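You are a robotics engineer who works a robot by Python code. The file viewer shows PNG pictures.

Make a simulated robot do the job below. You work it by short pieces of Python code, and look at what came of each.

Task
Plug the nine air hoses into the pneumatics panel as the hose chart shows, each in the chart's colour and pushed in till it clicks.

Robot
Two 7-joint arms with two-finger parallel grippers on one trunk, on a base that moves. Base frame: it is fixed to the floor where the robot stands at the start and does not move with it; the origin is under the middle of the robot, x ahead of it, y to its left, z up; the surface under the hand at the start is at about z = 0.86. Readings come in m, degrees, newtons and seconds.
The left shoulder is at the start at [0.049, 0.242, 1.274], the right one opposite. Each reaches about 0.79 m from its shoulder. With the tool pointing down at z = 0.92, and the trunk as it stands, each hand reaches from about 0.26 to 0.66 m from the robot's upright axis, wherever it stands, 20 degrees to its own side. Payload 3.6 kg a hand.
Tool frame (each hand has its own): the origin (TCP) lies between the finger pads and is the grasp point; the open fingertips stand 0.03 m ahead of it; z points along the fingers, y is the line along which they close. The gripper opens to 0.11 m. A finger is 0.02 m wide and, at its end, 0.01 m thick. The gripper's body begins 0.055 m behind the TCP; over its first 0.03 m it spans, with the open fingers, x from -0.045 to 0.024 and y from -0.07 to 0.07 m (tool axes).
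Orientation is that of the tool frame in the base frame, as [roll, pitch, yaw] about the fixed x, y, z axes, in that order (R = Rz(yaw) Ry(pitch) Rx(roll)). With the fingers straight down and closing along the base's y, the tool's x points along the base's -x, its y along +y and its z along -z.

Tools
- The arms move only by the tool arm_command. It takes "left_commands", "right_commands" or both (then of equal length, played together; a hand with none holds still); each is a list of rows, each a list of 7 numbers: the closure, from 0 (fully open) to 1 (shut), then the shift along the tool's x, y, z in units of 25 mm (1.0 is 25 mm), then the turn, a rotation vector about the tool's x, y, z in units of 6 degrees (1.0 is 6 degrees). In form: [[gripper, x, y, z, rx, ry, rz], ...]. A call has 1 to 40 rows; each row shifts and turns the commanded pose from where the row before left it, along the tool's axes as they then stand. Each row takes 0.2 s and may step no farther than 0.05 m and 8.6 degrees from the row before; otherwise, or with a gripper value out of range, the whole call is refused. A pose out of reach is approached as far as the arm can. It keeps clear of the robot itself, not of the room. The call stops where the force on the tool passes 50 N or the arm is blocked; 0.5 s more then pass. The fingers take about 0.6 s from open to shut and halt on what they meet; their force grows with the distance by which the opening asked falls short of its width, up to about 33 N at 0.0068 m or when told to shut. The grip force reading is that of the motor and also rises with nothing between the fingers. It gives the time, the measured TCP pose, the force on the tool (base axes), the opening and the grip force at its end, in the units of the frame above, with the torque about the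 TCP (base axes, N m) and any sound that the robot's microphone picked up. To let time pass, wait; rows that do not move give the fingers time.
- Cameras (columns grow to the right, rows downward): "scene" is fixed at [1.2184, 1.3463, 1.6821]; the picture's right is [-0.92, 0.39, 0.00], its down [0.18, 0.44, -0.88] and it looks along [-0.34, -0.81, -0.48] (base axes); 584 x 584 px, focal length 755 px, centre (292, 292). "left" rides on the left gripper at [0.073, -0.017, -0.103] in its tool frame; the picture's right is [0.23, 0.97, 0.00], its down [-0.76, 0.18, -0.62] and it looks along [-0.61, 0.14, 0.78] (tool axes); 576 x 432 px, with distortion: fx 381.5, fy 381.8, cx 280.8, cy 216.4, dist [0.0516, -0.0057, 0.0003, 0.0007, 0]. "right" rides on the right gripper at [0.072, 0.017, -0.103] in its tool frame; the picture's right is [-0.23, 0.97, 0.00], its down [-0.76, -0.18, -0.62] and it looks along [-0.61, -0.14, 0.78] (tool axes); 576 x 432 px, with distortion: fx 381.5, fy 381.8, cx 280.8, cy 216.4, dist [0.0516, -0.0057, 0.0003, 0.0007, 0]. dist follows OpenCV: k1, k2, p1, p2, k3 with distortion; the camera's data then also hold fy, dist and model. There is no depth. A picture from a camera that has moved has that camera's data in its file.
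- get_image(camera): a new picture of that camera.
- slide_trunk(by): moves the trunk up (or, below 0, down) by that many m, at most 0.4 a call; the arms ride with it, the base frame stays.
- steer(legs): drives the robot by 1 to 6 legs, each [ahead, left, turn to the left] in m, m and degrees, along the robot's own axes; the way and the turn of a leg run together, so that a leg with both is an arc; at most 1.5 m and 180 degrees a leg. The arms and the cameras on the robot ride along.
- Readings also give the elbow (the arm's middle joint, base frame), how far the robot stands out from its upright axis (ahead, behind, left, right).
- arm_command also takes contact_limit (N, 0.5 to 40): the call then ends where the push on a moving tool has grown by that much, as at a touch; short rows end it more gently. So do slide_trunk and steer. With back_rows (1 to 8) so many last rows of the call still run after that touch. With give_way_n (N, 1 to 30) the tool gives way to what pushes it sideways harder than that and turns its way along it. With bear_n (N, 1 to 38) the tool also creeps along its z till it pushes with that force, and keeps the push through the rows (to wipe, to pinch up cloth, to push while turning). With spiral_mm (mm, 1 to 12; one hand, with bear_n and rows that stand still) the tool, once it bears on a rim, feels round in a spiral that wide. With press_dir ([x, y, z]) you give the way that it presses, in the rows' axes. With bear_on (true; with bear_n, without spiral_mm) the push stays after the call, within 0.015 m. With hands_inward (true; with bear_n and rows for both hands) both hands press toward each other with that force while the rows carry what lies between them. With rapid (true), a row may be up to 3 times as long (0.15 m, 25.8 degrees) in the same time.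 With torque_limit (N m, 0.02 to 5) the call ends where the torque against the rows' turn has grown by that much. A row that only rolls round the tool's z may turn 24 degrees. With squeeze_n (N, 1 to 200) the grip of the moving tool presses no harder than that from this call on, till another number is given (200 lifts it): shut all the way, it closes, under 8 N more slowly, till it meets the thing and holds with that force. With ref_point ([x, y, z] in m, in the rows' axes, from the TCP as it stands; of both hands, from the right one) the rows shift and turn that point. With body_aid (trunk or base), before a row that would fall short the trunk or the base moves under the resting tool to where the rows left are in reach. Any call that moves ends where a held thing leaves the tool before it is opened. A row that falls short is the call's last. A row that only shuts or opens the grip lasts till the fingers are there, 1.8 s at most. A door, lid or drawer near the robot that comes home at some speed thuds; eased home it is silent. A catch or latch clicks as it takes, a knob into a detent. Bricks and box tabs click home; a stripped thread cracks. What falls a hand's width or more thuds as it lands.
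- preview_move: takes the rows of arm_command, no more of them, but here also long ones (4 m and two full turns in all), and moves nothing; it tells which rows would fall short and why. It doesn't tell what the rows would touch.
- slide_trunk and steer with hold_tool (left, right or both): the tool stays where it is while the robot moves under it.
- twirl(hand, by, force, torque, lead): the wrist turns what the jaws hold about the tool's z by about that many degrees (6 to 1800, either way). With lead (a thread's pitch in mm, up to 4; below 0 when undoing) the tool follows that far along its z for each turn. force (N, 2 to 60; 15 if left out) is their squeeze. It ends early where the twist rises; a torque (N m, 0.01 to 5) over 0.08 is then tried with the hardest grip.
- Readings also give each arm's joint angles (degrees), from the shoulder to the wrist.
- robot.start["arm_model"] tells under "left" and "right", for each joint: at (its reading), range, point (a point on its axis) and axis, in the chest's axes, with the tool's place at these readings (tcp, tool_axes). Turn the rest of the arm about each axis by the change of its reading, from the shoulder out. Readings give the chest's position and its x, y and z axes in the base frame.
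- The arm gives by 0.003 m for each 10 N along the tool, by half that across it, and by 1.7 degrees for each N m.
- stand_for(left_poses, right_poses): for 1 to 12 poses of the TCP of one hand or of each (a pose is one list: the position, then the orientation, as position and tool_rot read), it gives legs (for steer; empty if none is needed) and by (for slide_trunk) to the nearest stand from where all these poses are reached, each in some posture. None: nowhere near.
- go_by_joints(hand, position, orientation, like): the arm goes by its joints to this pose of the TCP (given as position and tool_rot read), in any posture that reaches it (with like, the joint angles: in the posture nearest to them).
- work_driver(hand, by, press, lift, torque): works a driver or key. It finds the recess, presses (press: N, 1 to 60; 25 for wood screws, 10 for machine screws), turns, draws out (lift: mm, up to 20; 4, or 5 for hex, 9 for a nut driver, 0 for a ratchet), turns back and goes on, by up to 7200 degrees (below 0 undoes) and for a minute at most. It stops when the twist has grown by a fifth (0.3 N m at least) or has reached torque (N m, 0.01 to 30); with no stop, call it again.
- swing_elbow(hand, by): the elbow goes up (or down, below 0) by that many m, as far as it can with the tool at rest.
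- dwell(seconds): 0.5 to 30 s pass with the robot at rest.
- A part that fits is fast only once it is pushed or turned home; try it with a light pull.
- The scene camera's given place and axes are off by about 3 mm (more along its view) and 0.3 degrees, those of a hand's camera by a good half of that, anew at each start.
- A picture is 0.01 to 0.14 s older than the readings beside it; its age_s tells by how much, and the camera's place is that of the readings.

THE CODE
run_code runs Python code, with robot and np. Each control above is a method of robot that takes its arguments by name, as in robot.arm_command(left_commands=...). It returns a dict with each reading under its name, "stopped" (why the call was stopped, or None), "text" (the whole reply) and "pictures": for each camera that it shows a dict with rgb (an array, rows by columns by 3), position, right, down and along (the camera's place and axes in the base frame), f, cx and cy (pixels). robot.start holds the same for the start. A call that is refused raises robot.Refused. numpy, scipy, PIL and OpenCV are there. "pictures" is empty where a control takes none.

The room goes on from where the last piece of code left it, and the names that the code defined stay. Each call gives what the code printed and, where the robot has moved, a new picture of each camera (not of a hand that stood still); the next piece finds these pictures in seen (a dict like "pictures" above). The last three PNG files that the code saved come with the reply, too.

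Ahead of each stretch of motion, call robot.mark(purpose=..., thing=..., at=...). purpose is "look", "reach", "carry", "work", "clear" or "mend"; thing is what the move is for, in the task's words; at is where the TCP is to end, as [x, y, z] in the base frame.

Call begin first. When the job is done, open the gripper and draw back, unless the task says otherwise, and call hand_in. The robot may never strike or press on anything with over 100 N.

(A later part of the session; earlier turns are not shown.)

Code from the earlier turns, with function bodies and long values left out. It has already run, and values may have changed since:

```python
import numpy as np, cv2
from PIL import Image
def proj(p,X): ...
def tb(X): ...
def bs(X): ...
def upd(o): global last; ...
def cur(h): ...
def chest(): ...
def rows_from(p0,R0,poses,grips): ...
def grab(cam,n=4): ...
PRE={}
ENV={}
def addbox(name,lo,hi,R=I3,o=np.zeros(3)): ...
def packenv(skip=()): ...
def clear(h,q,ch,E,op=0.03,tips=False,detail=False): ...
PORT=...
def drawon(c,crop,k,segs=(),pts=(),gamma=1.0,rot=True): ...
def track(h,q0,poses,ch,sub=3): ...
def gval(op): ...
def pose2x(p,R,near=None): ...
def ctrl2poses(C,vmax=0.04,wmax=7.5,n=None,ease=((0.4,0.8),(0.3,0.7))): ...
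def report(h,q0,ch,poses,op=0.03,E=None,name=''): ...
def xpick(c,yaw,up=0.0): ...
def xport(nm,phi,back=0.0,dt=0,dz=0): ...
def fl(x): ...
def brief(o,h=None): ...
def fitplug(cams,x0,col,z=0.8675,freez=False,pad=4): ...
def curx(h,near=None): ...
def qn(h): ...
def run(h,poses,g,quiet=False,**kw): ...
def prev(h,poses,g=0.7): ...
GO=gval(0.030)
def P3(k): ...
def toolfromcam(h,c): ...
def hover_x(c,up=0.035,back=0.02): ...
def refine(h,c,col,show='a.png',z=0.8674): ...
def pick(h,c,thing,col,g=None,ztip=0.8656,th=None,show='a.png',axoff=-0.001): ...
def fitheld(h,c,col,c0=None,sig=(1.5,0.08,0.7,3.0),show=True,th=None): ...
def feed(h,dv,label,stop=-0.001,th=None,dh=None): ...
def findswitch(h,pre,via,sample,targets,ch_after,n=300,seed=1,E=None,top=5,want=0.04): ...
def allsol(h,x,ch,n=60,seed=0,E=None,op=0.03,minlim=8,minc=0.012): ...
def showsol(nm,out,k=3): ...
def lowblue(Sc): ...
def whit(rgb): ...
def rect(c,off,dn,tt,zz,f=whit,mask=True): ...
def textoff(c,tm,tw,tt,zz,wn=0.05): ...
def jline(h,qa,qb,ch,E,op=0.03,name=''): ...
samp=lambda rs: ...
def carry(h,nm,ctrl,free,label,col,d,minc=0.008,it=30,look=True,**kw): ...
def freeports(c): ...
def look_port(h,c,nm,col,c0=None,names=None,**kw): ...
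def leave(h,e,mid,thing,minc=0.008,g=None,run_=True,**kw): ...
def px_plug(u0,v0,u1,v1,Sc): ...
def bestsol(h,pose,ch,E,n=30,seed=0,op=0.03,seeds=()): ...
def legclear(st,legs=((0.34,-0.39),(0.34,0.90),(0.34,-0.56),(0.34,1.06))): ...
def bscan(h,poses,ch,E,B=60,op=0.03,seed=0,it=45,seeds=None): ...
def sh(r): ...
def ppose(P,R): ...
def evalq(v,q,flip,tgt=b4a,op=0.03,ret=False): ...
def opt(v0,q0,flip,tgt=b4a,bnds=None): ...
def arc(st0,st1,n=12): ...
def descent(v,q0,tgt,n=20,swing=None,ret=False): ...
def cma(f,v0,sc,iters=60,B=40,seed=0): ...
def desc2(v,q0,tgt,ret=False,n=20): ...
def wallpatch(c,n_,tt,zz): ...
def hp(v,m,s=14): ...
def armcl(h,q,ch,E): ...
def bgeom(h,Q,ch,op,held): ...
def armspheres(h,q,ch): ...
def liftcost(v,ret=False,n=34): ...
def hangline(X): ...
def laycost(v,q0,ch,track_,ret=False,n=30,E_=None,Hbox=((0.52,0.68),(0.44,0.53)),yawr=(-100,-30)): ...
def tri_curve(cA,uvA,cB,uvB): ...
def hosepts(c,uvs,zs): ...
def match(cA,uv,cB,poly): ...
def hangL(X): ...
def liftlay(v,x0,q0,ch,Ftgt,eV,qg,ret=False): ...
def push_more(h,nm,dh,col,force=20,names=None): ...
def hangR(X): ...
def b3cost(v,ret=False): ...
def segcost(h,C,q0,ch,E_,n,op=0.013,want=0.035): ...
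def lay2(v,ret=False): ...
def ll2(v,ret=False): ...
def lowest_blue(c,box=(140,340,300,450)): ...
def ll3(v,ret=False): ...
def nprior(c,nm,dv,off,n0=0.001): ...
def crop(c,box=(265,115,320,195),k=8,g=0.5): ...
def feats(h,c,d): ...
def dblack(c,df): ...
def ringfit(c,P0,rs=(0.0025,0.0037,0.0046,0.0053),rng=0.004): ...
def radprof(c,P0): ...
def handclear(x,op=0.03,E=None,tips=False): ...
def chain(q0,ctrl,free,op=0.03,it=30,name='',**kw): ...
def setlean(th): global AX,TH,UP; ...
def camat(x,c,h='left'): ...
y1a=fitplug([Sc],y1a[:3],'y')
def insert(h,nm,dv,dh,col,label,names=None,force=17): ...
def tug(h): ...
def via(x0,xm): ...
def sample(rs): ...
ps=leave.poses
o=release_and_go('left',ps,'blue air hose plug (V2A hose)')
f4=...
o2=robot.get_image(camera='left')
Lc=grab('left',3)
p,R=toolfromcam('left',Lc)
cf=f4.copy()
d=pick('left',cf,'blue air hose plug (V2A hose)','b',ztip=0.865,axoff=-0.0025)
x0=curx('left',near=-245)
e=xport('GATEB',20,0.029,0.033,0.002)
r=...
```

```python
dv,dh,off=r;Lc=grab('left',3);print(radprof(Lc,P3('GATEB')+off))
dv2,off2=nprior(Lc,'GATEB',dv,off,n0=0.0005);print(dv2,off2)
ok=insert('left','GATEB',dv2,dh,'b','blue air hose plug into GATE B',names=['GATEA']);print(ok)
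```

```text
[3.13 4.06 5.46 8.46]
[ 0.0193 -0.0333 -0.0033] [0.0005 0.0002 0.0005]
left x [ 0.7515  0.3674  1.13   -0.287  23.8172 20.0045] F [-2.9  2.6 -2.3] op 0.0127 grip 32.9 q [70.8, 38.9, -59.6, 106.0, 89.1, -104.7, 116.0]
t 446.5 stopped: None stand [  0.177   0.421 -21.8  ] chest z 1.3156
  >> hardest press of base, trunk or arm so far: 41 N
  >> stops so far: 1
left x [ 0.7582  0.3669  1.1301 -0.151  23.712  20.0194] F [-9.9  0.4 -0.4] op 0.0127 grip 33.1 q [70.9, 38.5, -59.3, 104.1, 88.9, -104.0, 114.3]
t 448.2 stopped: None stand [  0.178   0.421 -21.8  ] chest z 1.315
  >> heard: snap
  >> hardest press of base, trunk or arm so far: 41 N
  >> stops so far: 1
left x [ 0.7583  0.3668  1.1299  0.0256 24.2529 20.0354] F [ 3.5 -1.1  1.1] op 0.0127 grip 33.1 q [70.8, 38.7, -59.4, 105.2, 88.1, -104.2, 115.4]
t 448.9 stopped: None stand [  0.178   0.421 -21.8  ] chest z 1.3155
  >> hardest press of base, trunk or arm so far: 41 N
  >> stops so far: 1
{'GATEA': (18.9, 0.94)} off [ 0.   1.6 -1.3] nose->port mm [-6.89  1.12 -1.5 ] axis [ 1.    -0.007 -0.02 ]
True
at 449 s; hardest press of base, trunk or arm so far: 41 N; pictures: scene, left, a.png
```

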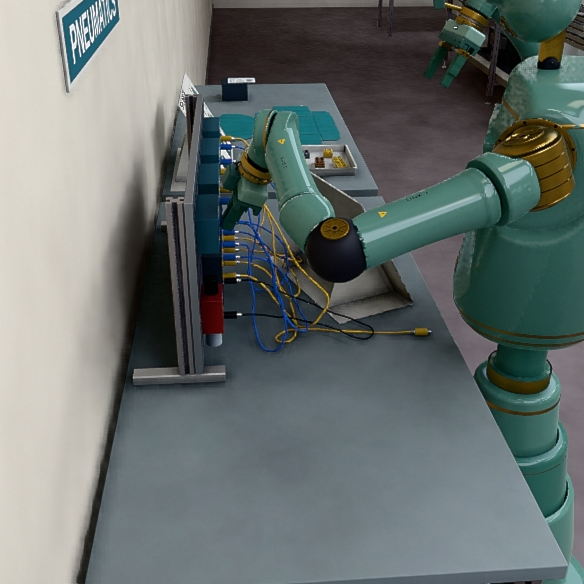

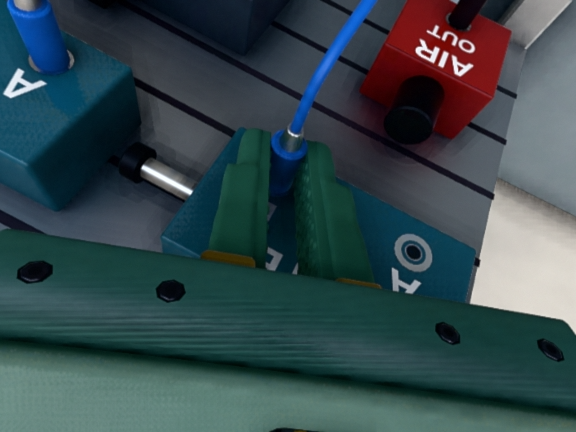

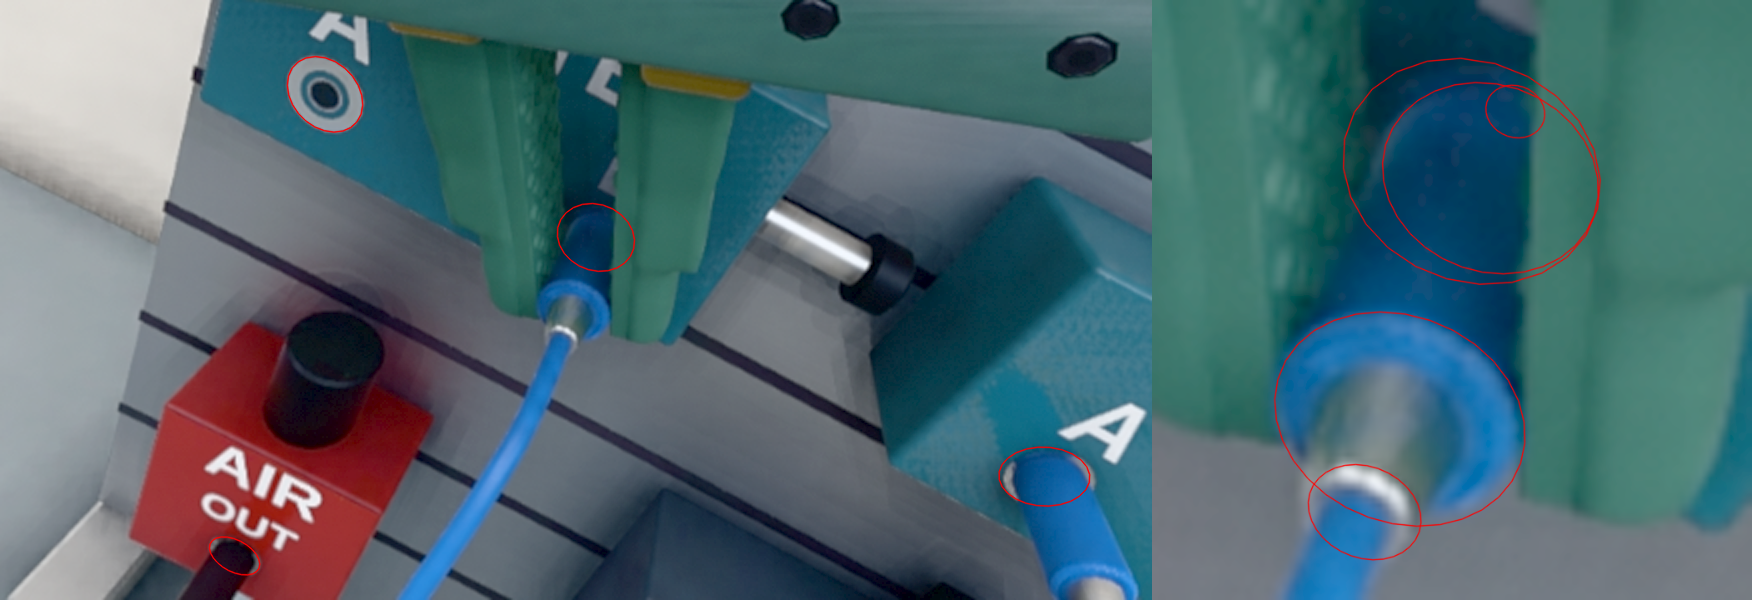

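```python
Sc=grab('scene',4);y1a=fitplug([Sc],y1a[:3],'y');print(y1a)
Image.fromarray(cv2.resize((255*(Sc['rgb'][200:380,200:460]/255.)**0.7).astype(np.uint8),None,fx=6,fy=6,interpolation=cv2.INTER_CUBIC)).save('a.png')
addbox('blackloop',[0.465,0.29,0.86],[0.62,0.40,0.915]);addbox('hoseGB',[0.66,0.34,1.0],[0.74,0.39,1.134])
for ln in(33,27):
    setlean(ln)
    cy=np.array([y1a[0]-0.003,y1a[1]-0.003,-179,0.8674]);hv=hover_x(cy,0.033,0.014)
    leave('left',hv,[[0.62,0.46,1.17,-50,22,14],[0.48,0.43,1.04,-140,27,8]],'y',app=np.array([0.003,0.015,0.035,8,0,0]),run_=False,it=25,retreat=0.025,ext=0.015,want=0.018)
    ps=leave.poses;dn=ctrl2poses(np.array([hv,xpick(cy,-180)-[0,0,0.002,0,0,0]]))
    q1=track('left',qn('left'),ps,chest())[0][-1];q2=report('left',q1,chest(),dn,name='down');print(clear('left',q2,chest(),packenv(skip=('table',)),0.03,detail=True))
    print(ln,prev('left',ps+dn))
```

```text
[  0.3692   0.3486 175.7301   0.8675]
leave: n=28 err=0.0000 clear=(0.0196, 'cyls', 'finger')@0 body=0.045 lim=15(j4) step=8 q6min=97 q=[  32.   18.  -64.  105.  110. -123.  -41.] el=[0.48 0.63 1.05]
[[   0.748    0.375    1.151    0.026   24.253   20.035]
 [   0.742    0.379    1.164    0.026   24.253   20.035]
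 [   0.619    0.462    1.181  -50.705   26.031   17.049]
 [   0.486    0.428    1.039 -141.232   31.95     7.639]
 [   0.383    0.361    0.935 -171.      33.       0.   ]
 [   0.38     0.346    0.9   -179.      33.       0.   ]]
[(0, 0.0196, 'cyls')]
NOT RUN
down: n=3 err=0.0000 clear=(0.0062, 'blackloop', 'camera')@2 body=0.047 lim=39(j2) step=3 q6min=121 q=[  27.   16.  -63.  101.  103. -121.  -48.] el=[0.45 0.63 1.04]
(0.0062, 'blackloop', 'camera')
33 True
leave: n=28 err=0.0000 clear=(0.0196, 'cyls', 'finger')@0 body=0.035 lim=17(j4) step=8 q6min=98 q=[  32.   17.  -65.  109.  106. -125.  -37.] el=[0.48 0.63 1.05]
[[   0.748    0.375    1.151    0.026   24.253   20.035]
 [   0.742    0.379    1.164    0.026   24.253   20.035]
 [   0.62     0.461    1.18   -50.785   25.478   16.936]
 [   0.499    0.424    1.031 -146.005   32.183    7.304]
 [   0.383    0.361    0.935 -171.      27.       0.   ]
 [   0.38     0.346    0.9   -179.      27.       0.   ]]
[(0, 0.0196, 'cyls')]
NOT RUN
down: n=3 err=0.0000 clear=(0.0214, 'blackloop', 'camera')@2 body=0.036 lim=36(j4) step=4 q6min=123 q=[  27.   16.  -65.  105.   98. -123.  -43.] el=[0.45 0.63 1.04]
(0.0214, 'blackloop', 'camera')
27 True
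at 449 s; hardest press of base, trunk or arm so far: 41 N; pictures: scene, a.png
```

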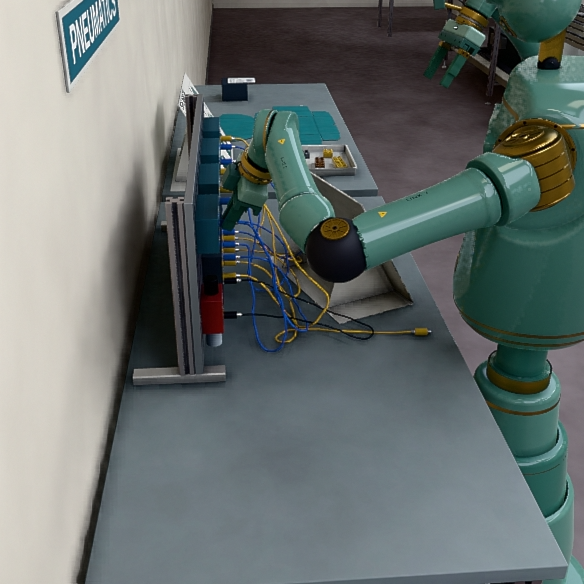

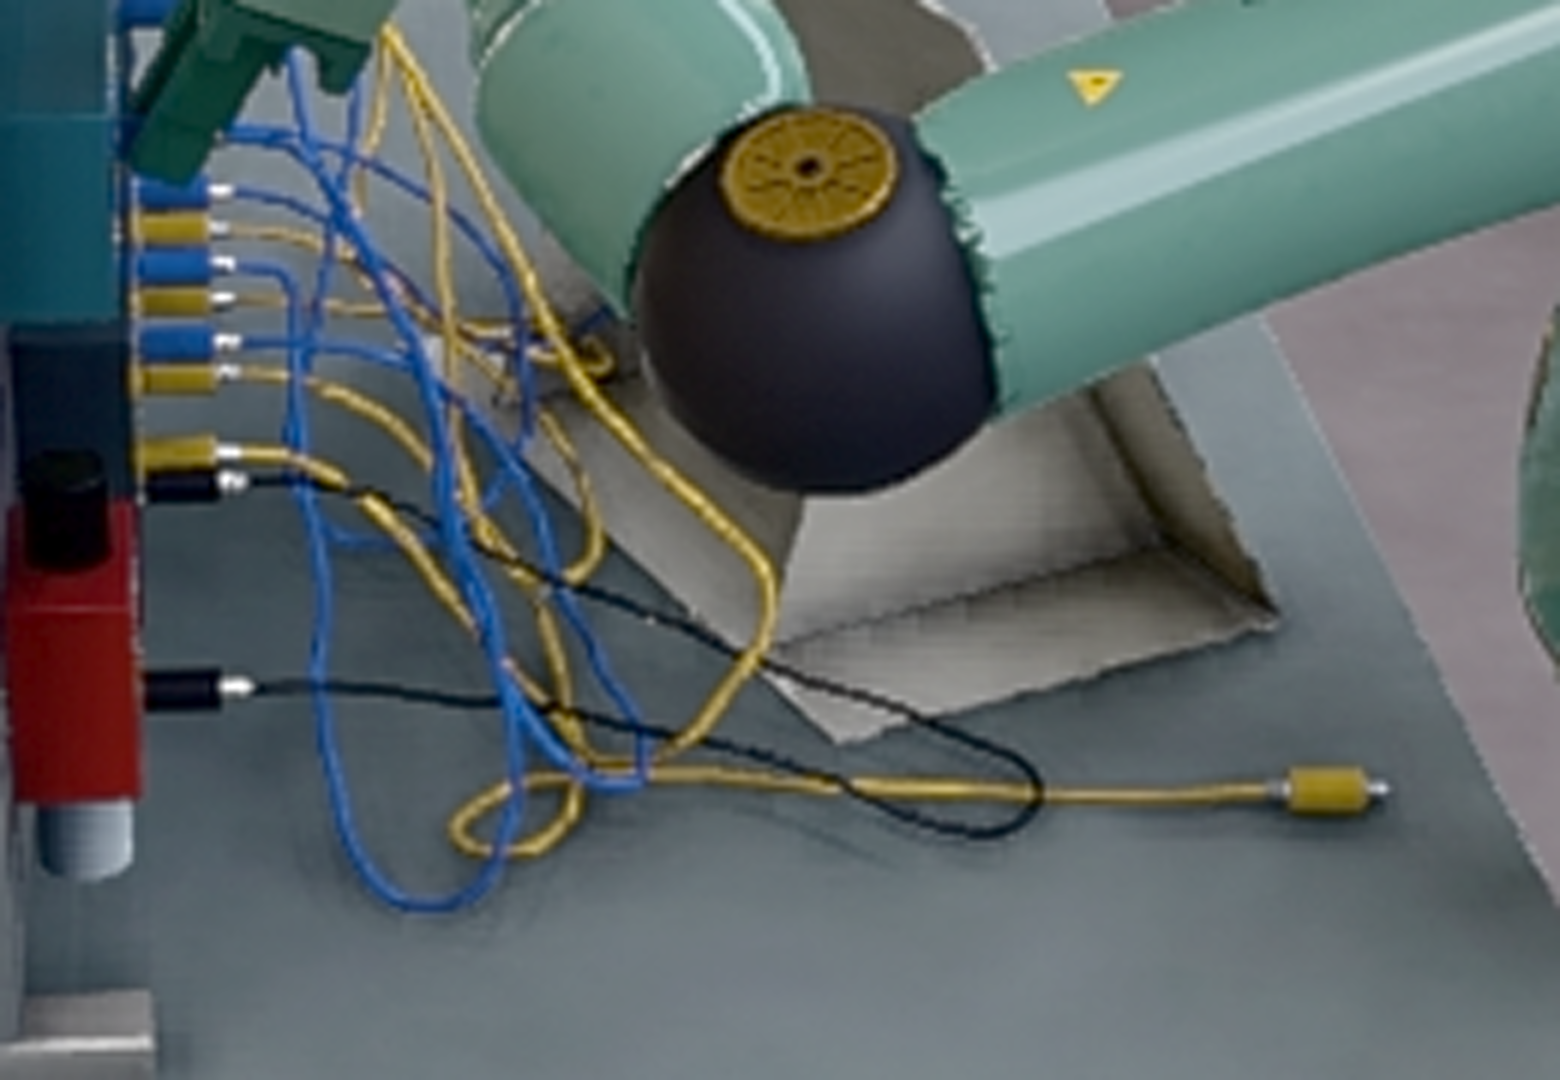

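```python
Ech=packenv(skip=tuple(k for k in ENV if k not in('chart','chartbase','supL','supR')))
qs,_=track('left',qn('left'),ps+dn,chest());print([clear('left',q,chest(),Ech,0.03,detail=True) for q in qs[12:]])
sg=[]
for k in('chart','supL','chartbase'):
    c_,R_,h_=ENV[k];V=[c_+R_@(h_*np.array(s)) for s in((-1,-1,1),(1,-1,1),(1,1,1),(-1,1,1),(-1,-1,1),(-1,-1,-1),(1,-1,-1),(1,1,-1),(-1,1,-1),(-1,-1,-1))];sg.append([bs(v) for v in V])
    sg+=[[bs(c_+R_@(h_*np.array([a,b,z]))) for z in(-1,1)] for a in(-1,1) for b in(-1,1)]
Image.fromarray(drawon(Sc,(240,130,460,350),5,sg)).save('a.png')
```

```text
[(0.1818, 'chart', 'finger'), (0.1782, 'chart', 'finger'), (0.1751, 'chart', 'finger'), (0.1726, 'chart', 'finger'), (0.169, 'chart', 'finger'), (0.1608, 'chart', 'finger'), (0.1477, 'chart', 'motor'), (0.1319, 'chart', 'motor'), (0.1177, 'chart', 'motor'), (0.0995, 'chart', 'rail'), (0.084, 'chart', 'rail'), (0.069, 'chart', 'rail'), (0.0569, 'chart', 'rail'), (0.049, 'chart', 'rail'), (0.0374, 'chart', 'arm3'), (0.0315, 'chart', 'arm3'), (0.0329, 'chart', 'arm3'), (0.0356, 'chart', 'arm3'), (0.0367, 'chart', 'arm3')]
at 449 s; hardest press of base, trunk or arm so far: 41 N; pictures: a.png
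```

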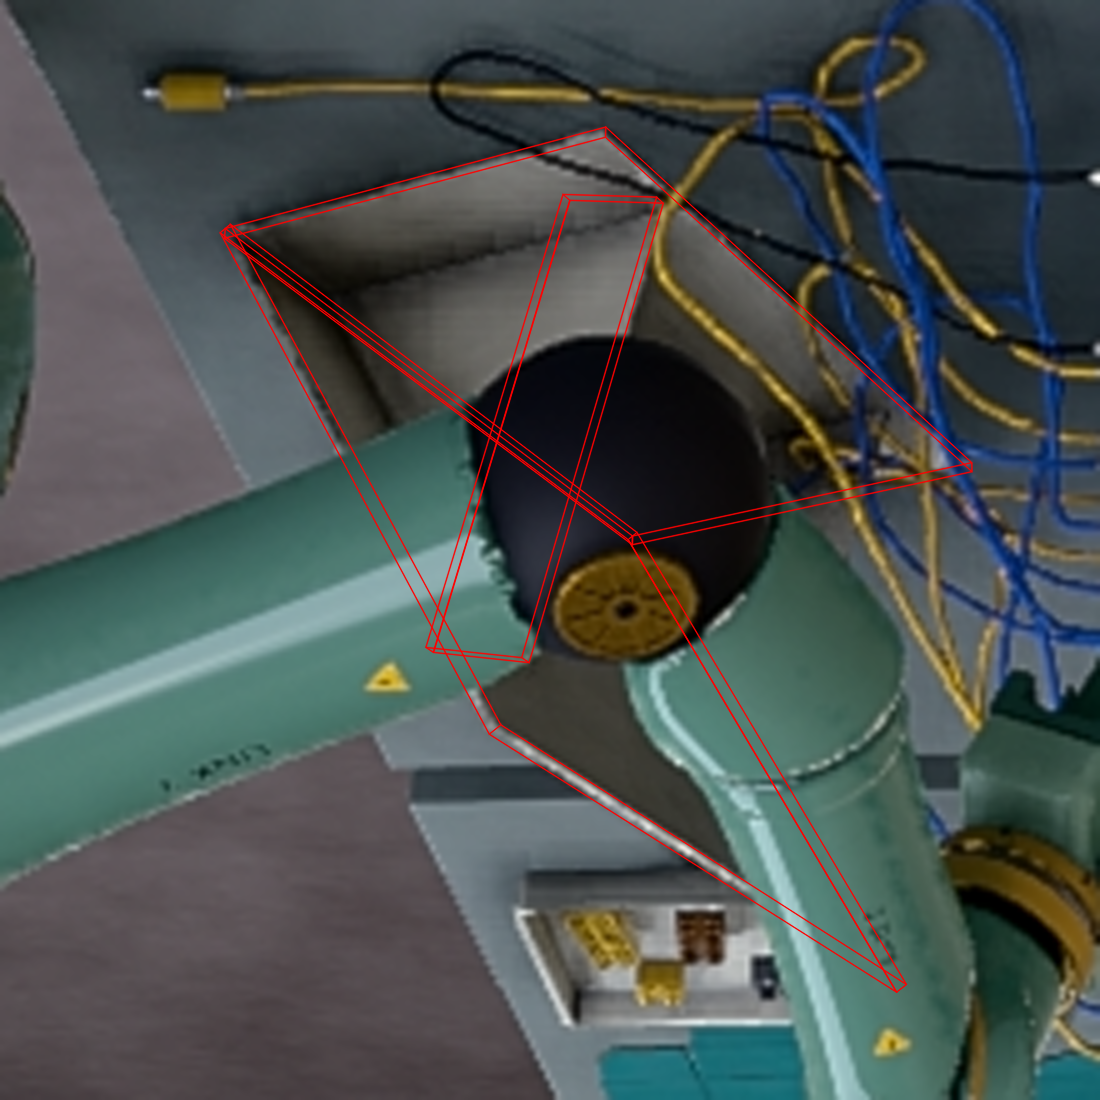

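```python
setlean(28)
cy=np.array([y1a[0]-0.002,y1a[1]-0.002,-180,0.8674]);hv=hover_x(cy,0.033,0.014)+[0,0.003,0,0,0,-4]
ok=leave('left',hv,[[0.62,0.46,1.175,-50,25,15],[0.495,0.435,1.035,-143,31,3]],'yellow air hose plug (V2B hose)',app=np.array([0.003,0.015,0.035,8,0,1]),it=20,retreat=0.025,ext=0.015,want=0.018)
if ok: y1a=refine('left',cy,'y');print(clear('left',qn('left'),chest(),Ech,0.03,detail=True))
```

```text
leave: n=28 err=0.0000 clear=(0.0196, 'cyls', 'finger')@0 body=0.036 lim=16(j4) step=9 q6min=94 q=[  31.   20.  -64.  111.  103. -120.  -44.] el=[0.48 0.65 1.05]
[[   0.748    0.375    1.151    0.026   24.253   20.035]
 [   0.742    0.379    1.164    0.026   24.253   20.035]
 [   0.617    0.459    1.183  -53.822   29.648   17.517]
 [   0.509    0.43     1.03  -147.544   35.764    1.887]
 [   0.384    0.365    0.935 -172.      28.      -3.   ]
 [   0.381    0.35     0.9   -180.      28.      -4.   ]]
[(0, 0.0196, 'cyls')]
left x [  0.3812   0.3504   0.901  179.7485  27.7697  -3.8949] F [0. 0. 0.] op 0.0294 grip 0.1 q [31.0, 20.2, -64.9, 111.1, 103.2, -119.9, -43.3]
t 455.7 stopped: None stand [  0.178   0.421 -21.8  ] chest z 1.3155
  >> hardest press of base, trunk or arm so far: 41 N
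  >> stops so far: 1
plug [   0.3637    0.342  -183.7219    0.8674] was [   0.3672    0.3466 -180.        0.8674]
(0.0459, 'chart', 'rail')
at 456 s; hardest press of base, trunk or arm so far: 41 N; pictures: scene, left, a.png
```

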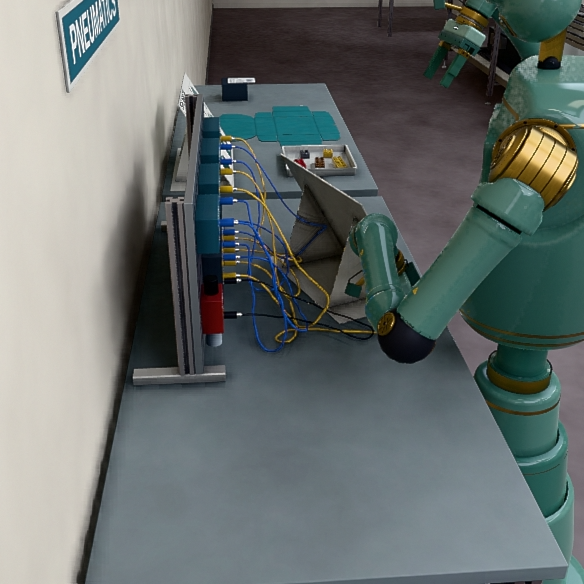

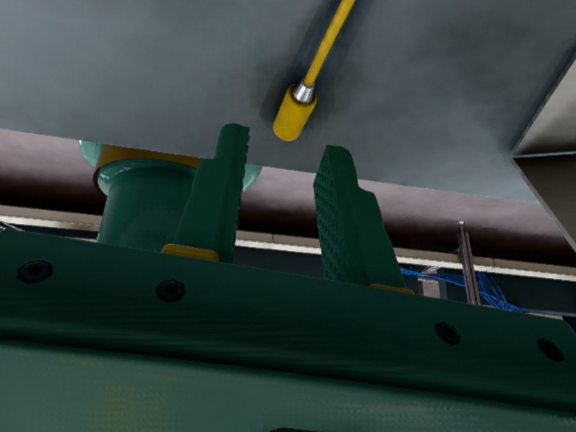

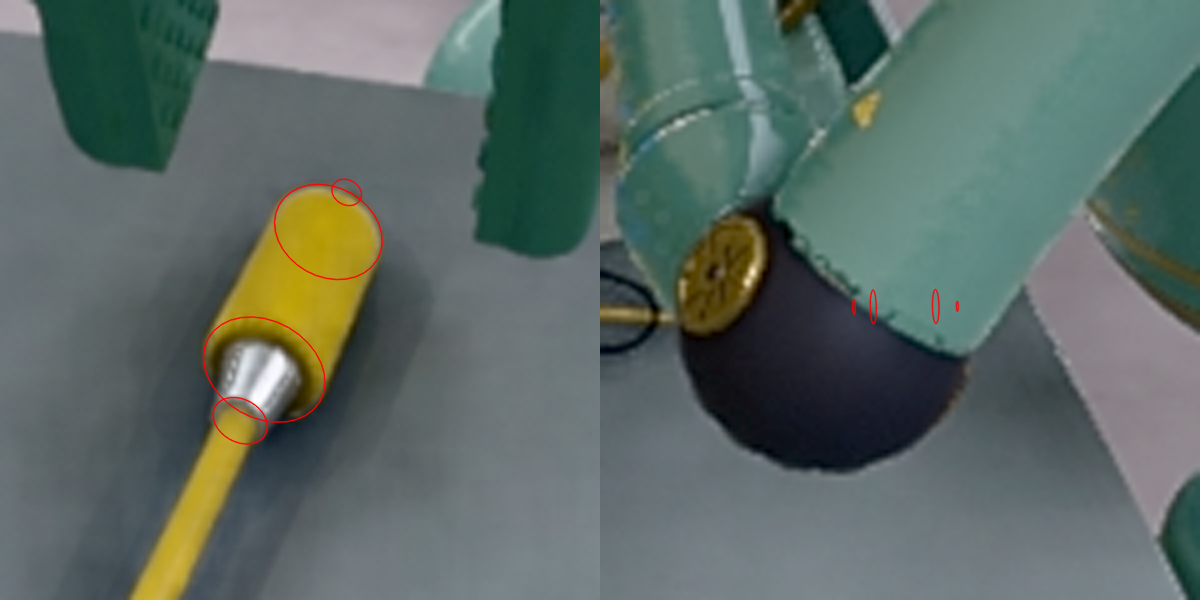

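```python
eg=np.array([0.3678,0.3421,0.8660,-183.5,28,-3]);x=curx('left',near=-183)
poses=ctrl2poses(np.array([x,eg+[0,0,0.022,0,0,0],eg]),vmax=0.018,ease=((0.7,),(0.25,0.6)))
q=report('left',qn('left'),chest(),poses,name='down');cl=clear('left',q,chest(),Ech,0.03,detail=True);print(cl)
if prev('left',poses) and cl[0]>0.025:
    robot.mark(purpose='reach',thing='yellow air hose plug (V2B hose)',at=fl(poses[-1][0]))
    rows=rows_from(*cur('left'),poses,[GO]*len(poses))+[[GO,0,0,0,0,0,0],[1,0,0,0,0,0,0]]
    o=upd(robot.arm_command(left_commands=rows));brief(o,'left')
    Lc=grab('left',3);d,cc,a_,rms,im=fitheld('left',Lc,'y');print('held',d.round(2),rms);Image.fromarray(im).save('a.png')
```

```text
down: n=4 err=0.0000 clear=(0.0182, 'blackloop', 'camera')@3 body=0.036 lim=35(j4) step=3 q6min=119 q=[  28.   16.  -66.  104.   98. -119.  -50.] el=[0.46 0.63 1.04]
(0.0371, 'chart', 'arm3')
left x [  0.3695   0.3445   0.8657 176.7183  28.3373  -2.8172] F [0.1 2.3 4.7] op 0.0125 grip 33.1 q [28.7, 16.5, -66.4, 103.6, 98.8, -118.5, -50.0]
t 457.3 stopped: None stand [  0.178   0.421 -21.8  ] chest z 1.3155
  >> hardest press of base, trunk or arm so far: 41 N
  >> stops so far: 1
held [ 2.95  0.79  0.74 -2.27] 0.6945054131600251
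at 457 s; hardest press of base, trunk or arm so far: 41 N; pictures: scene, left, a.png
```

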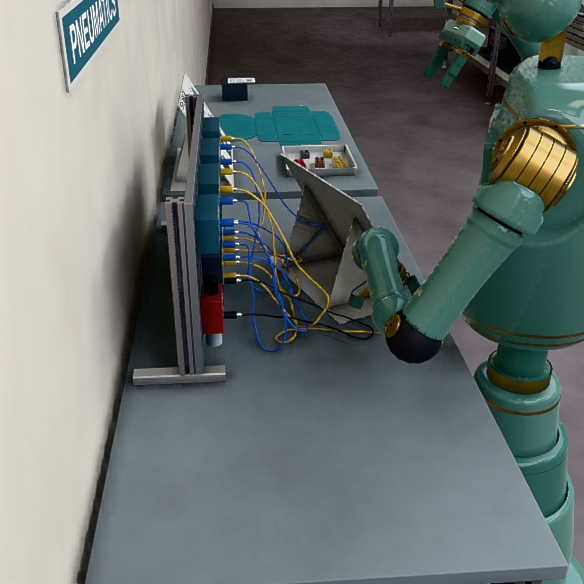

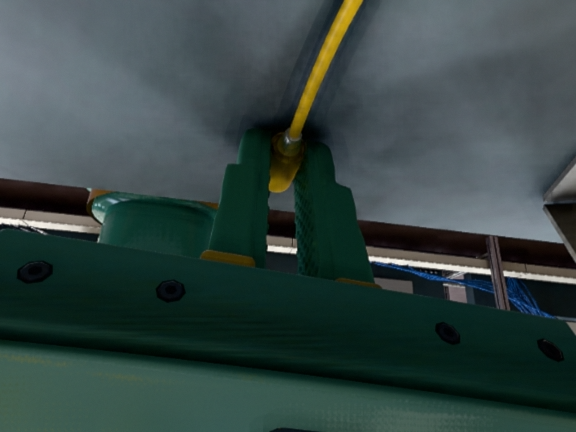

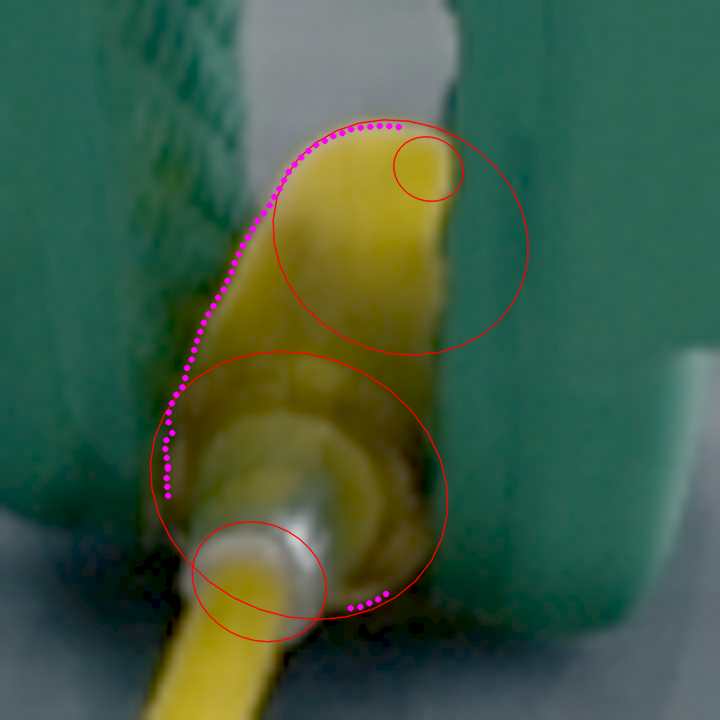

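```python
x0=curx('left',near=-183);e=xport('GATEA',20,0.031,0.033,0.002)
r=carry('left','GATEA',[x0+[0.006,0.02,0.035,4,0,0],[0.47,0.48,0.975,-135,30,3],[0.60,0.53,1.09,-55,27,14],e+[-0.03,0.025,0.003,-8,0,0],e],[1,2],'yellow air hose plug to GATE A','y',d,want=0.018,sig=[0.012,0.008,0.008,10,6,8])
```

```text
GATEA: n=29 err=0.0000 clear=(0.0274, 'blackloop', 'camera')@0 body=0.039 lim=10(j4) step=10 q6min=75 q=[  54.   53.  -42.  123.   89. -108.  114.] el=[0.55 0.79 1.2 ]
[[   0.368    0.343    0.865 -183.285   28.352   -2.765]
 [   0.376    0.365    0.901 -179.282   28.337   -2.817]
 [   0.474    0.479    0.974 -136.031   32.831    3.604]
 [   0.601    0.53     1.09   -56.492   28.112   15.046]
 [   0.701    0.49     1.136   -8.      28.      20.   ]
 [   0.731    0.465    1.133    0.      28.      20.   ]]
[]
left x [ 0.7296  0.4605  1.1331 -0.2505 28.1967 20.3285] F [0.5 0.4 0.3] op 0.0125 grip 33.2 q [54.7, 53.1, -42.5, 123.8, 89.0, -108.6, 115.3]
t 463.5 stopped: None stand [  0.178   0.421 -21.8  ] chest z 1.3148
  >> hardest press of base, trunk or arm so far: 41 N
  >> stops so far: 1
{'GATEA': (5.8, 0.76, [2.0, -1.4])}
off [ 0.      2.031  -1.4156] res 0.0 held [ 3.17  0.78  0.56 -3.1 ] 0.59 axis [ 0.9988 -0.0183 -0.0465] nose->port mm [ 21.03 -29.39  -3.01]
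at 464 s; hardest press of base, trunk or arm so far: 41 N; pictures: scene, left, a.png
```

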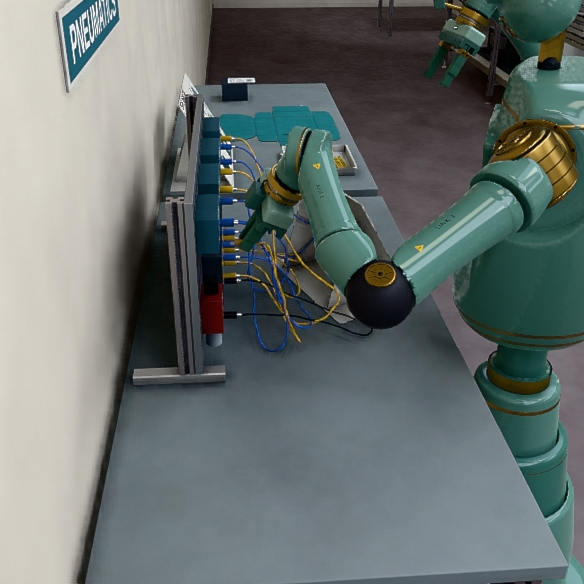

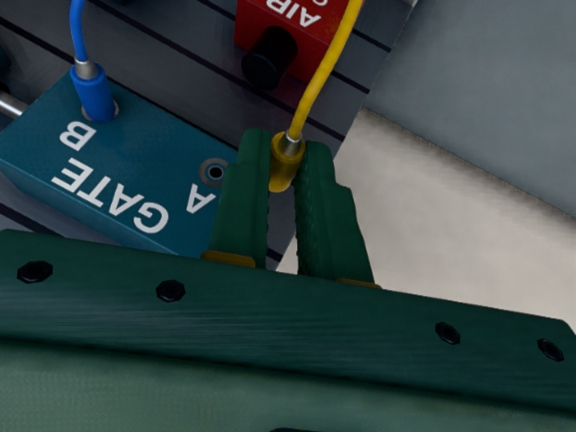

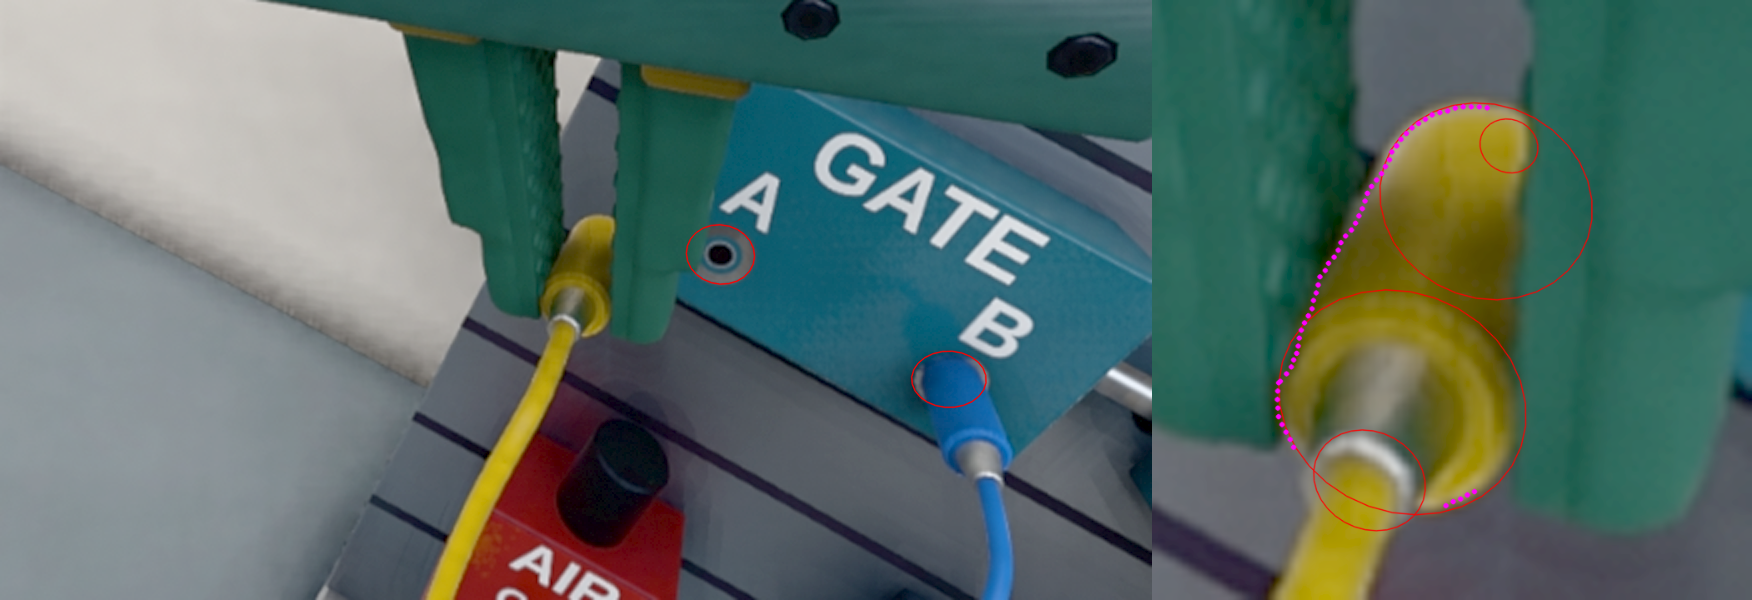

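```python
dv,dh,off=r;Lc=grab('left',4);o_,s=ringfit(Lc,P3('GATEA')+off,rng=0.001);print(o_,s)
dv2,off2=nprior(Lc,'GATEA',dv+o_*0.7,off+o_*0.7,n0=0.0);print(dv2,off2)
ok=insert('left','GATEA',dv2,dh,'y','yellow air hose plug into GATE A',names=['GATEA']);print(ok)
```

```text
[ 0. -0. -0.] 0.00958136252435669
[ 0.021  -0.0294 -0.003 ] [ 0.      0.002  -0.0014]
left x [ 0.7485  0.4322  1.1309 -0.3783 29.6121 20.3461] F [-3.2 -0.6 -2.3] op 0.0125 grip 33.0 q [56.2, 46.2, -43.8, 117.9, 84.6, -110.2, 114.3]
t 465.0 stopped: None stand [  0.177   0.421 -21.8  ] chest z 1.3143
  >> hardest press of base, trunk or arm so far: 41 N
  >> stops so far: 1
left x [ 0.7573  0.4326  1.1308 -0.2532 29.3845 20.2976] F [-9.6 -0.1 -0.6] op 0.0125 grip 32.6 q [56.5, 45.7, -43.6, 115.8, 84.5, -109.4, 112.4]
t 466.8 stopped: None stand [  0.178   0.421 -21.8  ] chest z 1.3138
  >> heard: snap
  >> hardest press of base, trunk or arm so far: 41 N
  >> stops so far: 1
left x [ 0.7574  0.4324  1.1306 -0.2873 29.9258 20.2877] F [ 4.8 -2.5 -0.5] op 0.0125 grip 33.1 q [56.4, 45.9, -43.8, 116.9, 83.8, -109.7, 113.5]
t 467.7 stopped: None stand [  0.178   0.421 -21.8  ] chest z 1.313
  >> hardest press of base, trunk or arm so far: 41 N
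  >> stops so far: 1
{} off [0. 0. 0.] nose->port mm [-6.88 -1.21 -0.4 ] axis [ 1.    -0.009 -0.017]
True
at 468 s; hardest press of base, trunk or arm so far: 41 N; pictures: scene, left, a.png
```

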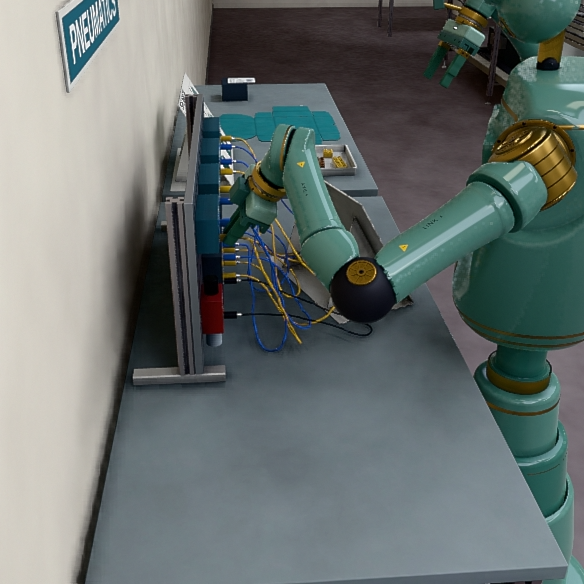

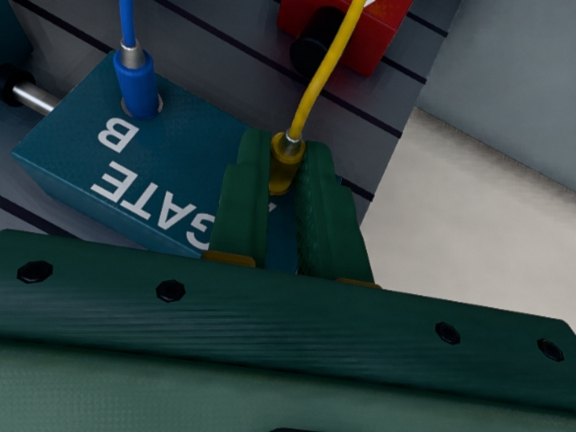

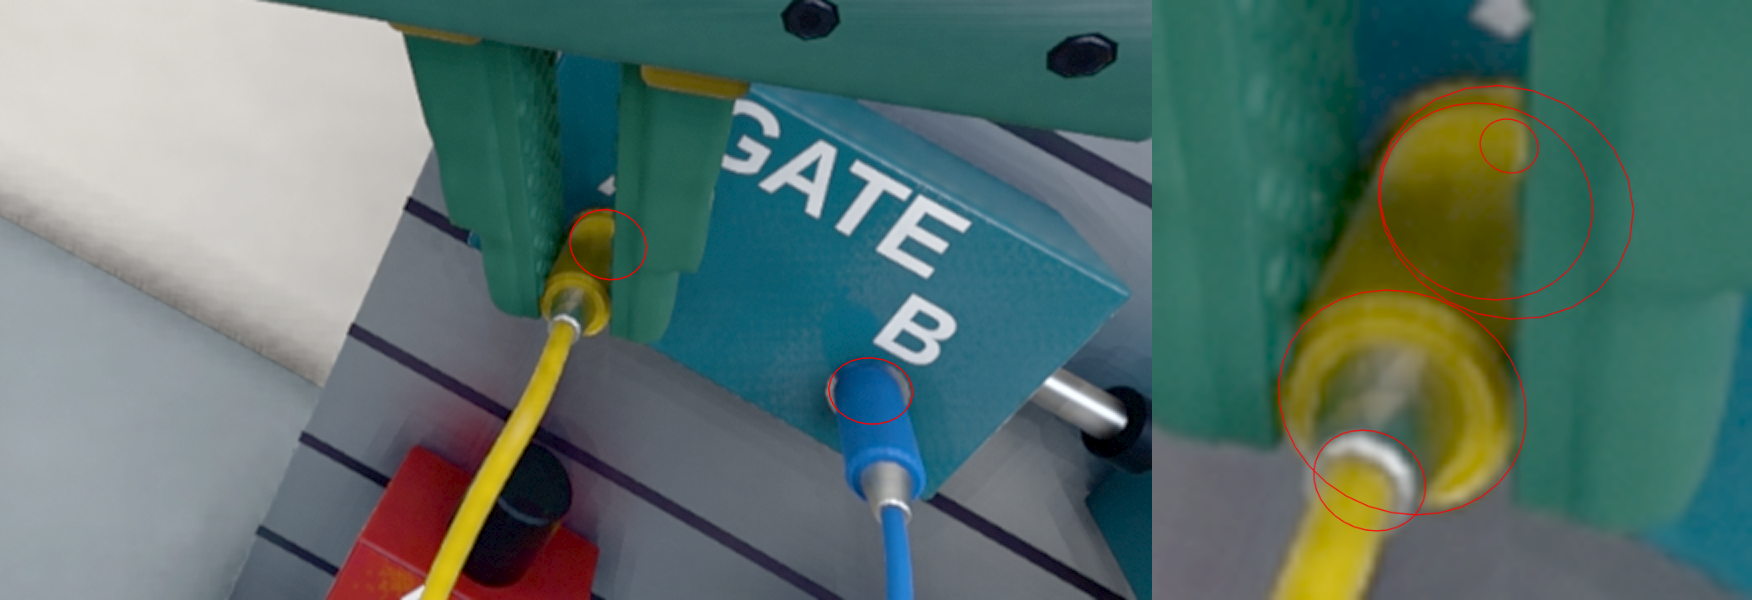

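```python
Lc=grab('left',2);rs=np.random.RandomState(0);x0=curx('left',near=0);p,R=cur('left');r1=x0.copy();r1[:3]+=-tb(R[:,2])*0.04
PP=np.array([bs(P3(k)+[-0.014,0,0]) for k in PORT]);res=[];E_=packenv()
msk=(Lc['rgb'][...,1].astype(int)*0).astype(bool);msk[235:]=True;msk[120:,150:410]=True
for i in range(500):
    xm=np.array([rs.uniform(0.55,0.68),rs.uniform(0.3,0.6),rs.uniform(1.12,1.26),rs.uniform(-65,-15),rs.uniform(25,60),rs.uniform(-10,25)])
    uv=proj(camat(xm,Lc),PP);okv=[(10<u<566 and 10<v<420 and not msk[int(v),int(u)]) for u,v in uv]
    if sum(okv)<17: continue
    poses=ctrl2poses(np.array([x0,r1,xm]));qs,er=track('left',qn('left'),poses,chest());rg=PRE['left']['rng'];mg=np.minimum(qs-rg[:,0],rg[:,1]-qs).min()
    if er.max()>0.002 or mg<9: continue
    res.append((len(poses)-3*sum(okv),xm,poses,mg,sum(okv),clear('left',qs[-1],chest(),E_,0.08).min(),qs[-1]))
res.sort(key=lambda r:r[0])
for r_ in res[:8]: print(r_[1].round(2),len(r_[2]),round(r_[3]),r_[4],round(r_[5],3),r_[6].round(0))
```

```text
at 468 s; hardest press of base, trunk or arm so far: 41 N; pictures: none, as the robot has not moved
```

```python
res=[];rs=np.random.RandomState(1);cand=[]
msk=np.zeros((432,576),bool);msk[235:]=True
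for i in range(6000):
    xm=np.array([rs.uniform(0.5,0.70),rs.uniform(0.25,0.7),rs.uniform(1.08,1.32),rs.uniform(-75,-5),rs.uniform(25,75),rs.uniform(-10,40)])
    uv=proj(camat(xm,Lc),PP);okv=(uv[:,0]>10)&(uv[:,0]<566)&(uv[:,1]>10)&(uv[:,1]<235+0.13*uv[:,0]-8)
    okv&=~((uv[:,1]>110)&(((uv[:,0]>50)&(uv[:,0]<170))|((uv[:,0]>400)&(uv[:,0]<520))))
    cand.append((okv.sum(),xm))
cand.sort(key=lambda c:-c[0]);print([c[0] for c in cand[:300:20]])
for nv,xm in cand[:300]:
    poses=ctrl2poses(np.array([x0,r1,xm]));qs,er=track('left',qn('left'),poses,chest());rg=PRE['left']['rng'];mg=np.minimum(qs-rg[:,0],rg[:,1]-qs).min()
    if er.max()>0.002 or mg<8: continue
    res.append((len(poses)-2*nv,xm,poses,mg,nv,clear('left',qs[-1],chest(),E_,0.08).min(),qs[-1]))
res.sort(key=lambda r:r[0])
for r_ in res[:10]: print(r_[1].round(2),len(r_[2]),round(r_[3]),r_[4],round(r_[5],3),r_[6].round(0))
```

```text
[np.int64(18), np.int64(18), np.int64(18), np.int64(18), np.int64(18), np.int64(18), np.int64(18), np.int64(17), np.int64(17), np.int64(17), np.int64(17), np.int64(17), np.int64(17), np.int64(16), np.int64(16)]
[  0.69   0.54   1.3  -43.12  30.54  37.9 ] 9 13 18 0.16 [  59.   69.  -18.  106.  151. -110.   64.]
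[  0.61   0.6    1.28 -36.14  32.49  28.61] 9 10 18 0.252 [ 57. 113. -34. 129. 154. -71.  35.]
[  0.62   0.55   1.31 -28.8   26.32  33.83] 9 14 18 0.226 [ 48.  87.  -8. 126. 148. -94.  74.]
[  0.59   0.47   1.3  -33.47  31.43  27.06] 8 9 17 0.21 [  74.   63.  -27.  135.  137. -110.  103.]
[  0.65   0.56   1.19 -65.69  45.98  35.84] 11 15 18 0.156 [  0.  74.  16. 114. 149. -87.  17.]
[  0.68   0.53   1.15 -69.31  42.37  38.76] 11 17 18 0.111 [ 28.  65. -14. 102. 147. -96.  18.]
[  0.61   0.52   1.2  -62.82  35.75  26.93] 11 14 18 0.147 [ 23.  78.  -4. 126. 139. -87.  33.]
[  0.58   0.54   1.29 -53.21  42.14  32.43] 9 8 17 0.221 [ 10.  73.  32. 133. 148. -96.  58.]
[  0.63   0.62   1.21 -29.38  28.65  34.81] 9 10 17 0.234 [ 52. 115. -48. 126. 154. -59.  20.]
[  0.66   0.46   1.31 -50.45  35.55  35.62] 9 20 17 0.142 [  65.   58.  -22.  113.  142. -107.   70.]
at 468 s; hardest press of base, trunk or arm so far: 41 N; pictures: none, as the robot has not moved
```

```python
xm=np.array([0.61,0.51,1.205,-60,36,26]);p,R=cur('left')
pre=[(p-R[:,2]*0.025*f,R) for f in(0.35,1.0)];xa=pose2x(*pre[-1],near=0);xb=xa.copy();xb[:3]+=-tb(R[:,2])*0.025
poses=pre+ctrl2poses(np.array([xa,xb,xm]),ease=((0.8,),(0.3,0.7)))
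report('left',qn('left'),chest(),poses,op=0.03,name='back');gs=[gval(0.026)]*3+list(np.linspace(gval(0.026),0,6))[1:];gs+= [0.0]*(len(poses)-len(gs))
qs,_=track('left',qn('left'),poses,chest());print([clear('left',q,chest(),packenv(),0.11*(1-g),detail=True)[0] for q,g in zip(qs,gs)])
if prev('left',poses,0.0):
    robot.mark(purpose='clear',thing='yellow air hose plug in GATE A',at=fl(poses[-1][0]))
    o=upd(robot.arm_command(left_commands=[[gval(0.026),0,0,0,0,0,0]]))
    o=run('left',poses,[float(g) for g in gs])
    Lc=grab('left',6);Sc=grab('scene',6)
    Image.fromarray(cv2.resize((255*(Lc['rgb'][:320][::-1,::-1]/255.)**0.65).astype(np.uint8),None,fx=3,fy=3,interpolation=cv2.INTER_CUBIC)).save('a.png')
    Image.fromarray(cv2.resize((255*(Sc['rgb'][120:360,195:345]/255.)**0.7).astype(np.uint8),None,fx=6,fy=6,interpolation=cv2.INTER_CUBIC)).save('b.png')
```

```text
back: n=11 err=0.0000 clear=(0.0244, 'cyls', 'finger')@0 body=0.182 lim=13(j4) step=11 q6min=87 q=[ 27.  75.  -5. 129. 136. -88.  41.] el=[0.47 0.89 1.25]
[0.0238, 0.0329, 0.0519, 0.0723, 0.0899, 0.105, 0.1177, 0.1277, 0.1348, 0.1399, 0.1421]
left x [  0.6092   0.5108   1.2035 -60.0201  36.3323  25.9182] F [-0.2 -0.1  0.6] op 0.1097 grip 0.1 q [26.0, 76.4, -4.9, 129.1, 135.3, -86.1, 38.9]
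t 471.4 stopped: None stand [  0.178   0.421 -21.8  ] chest z 1.3132
  >> hardest press of base, trunk or arm so far: 41 N
  >> stops so far: 1
at 471 s; hardest press of base, trunk or arm so far: 41 N; pictures: scene, left, a.png, b.png
```

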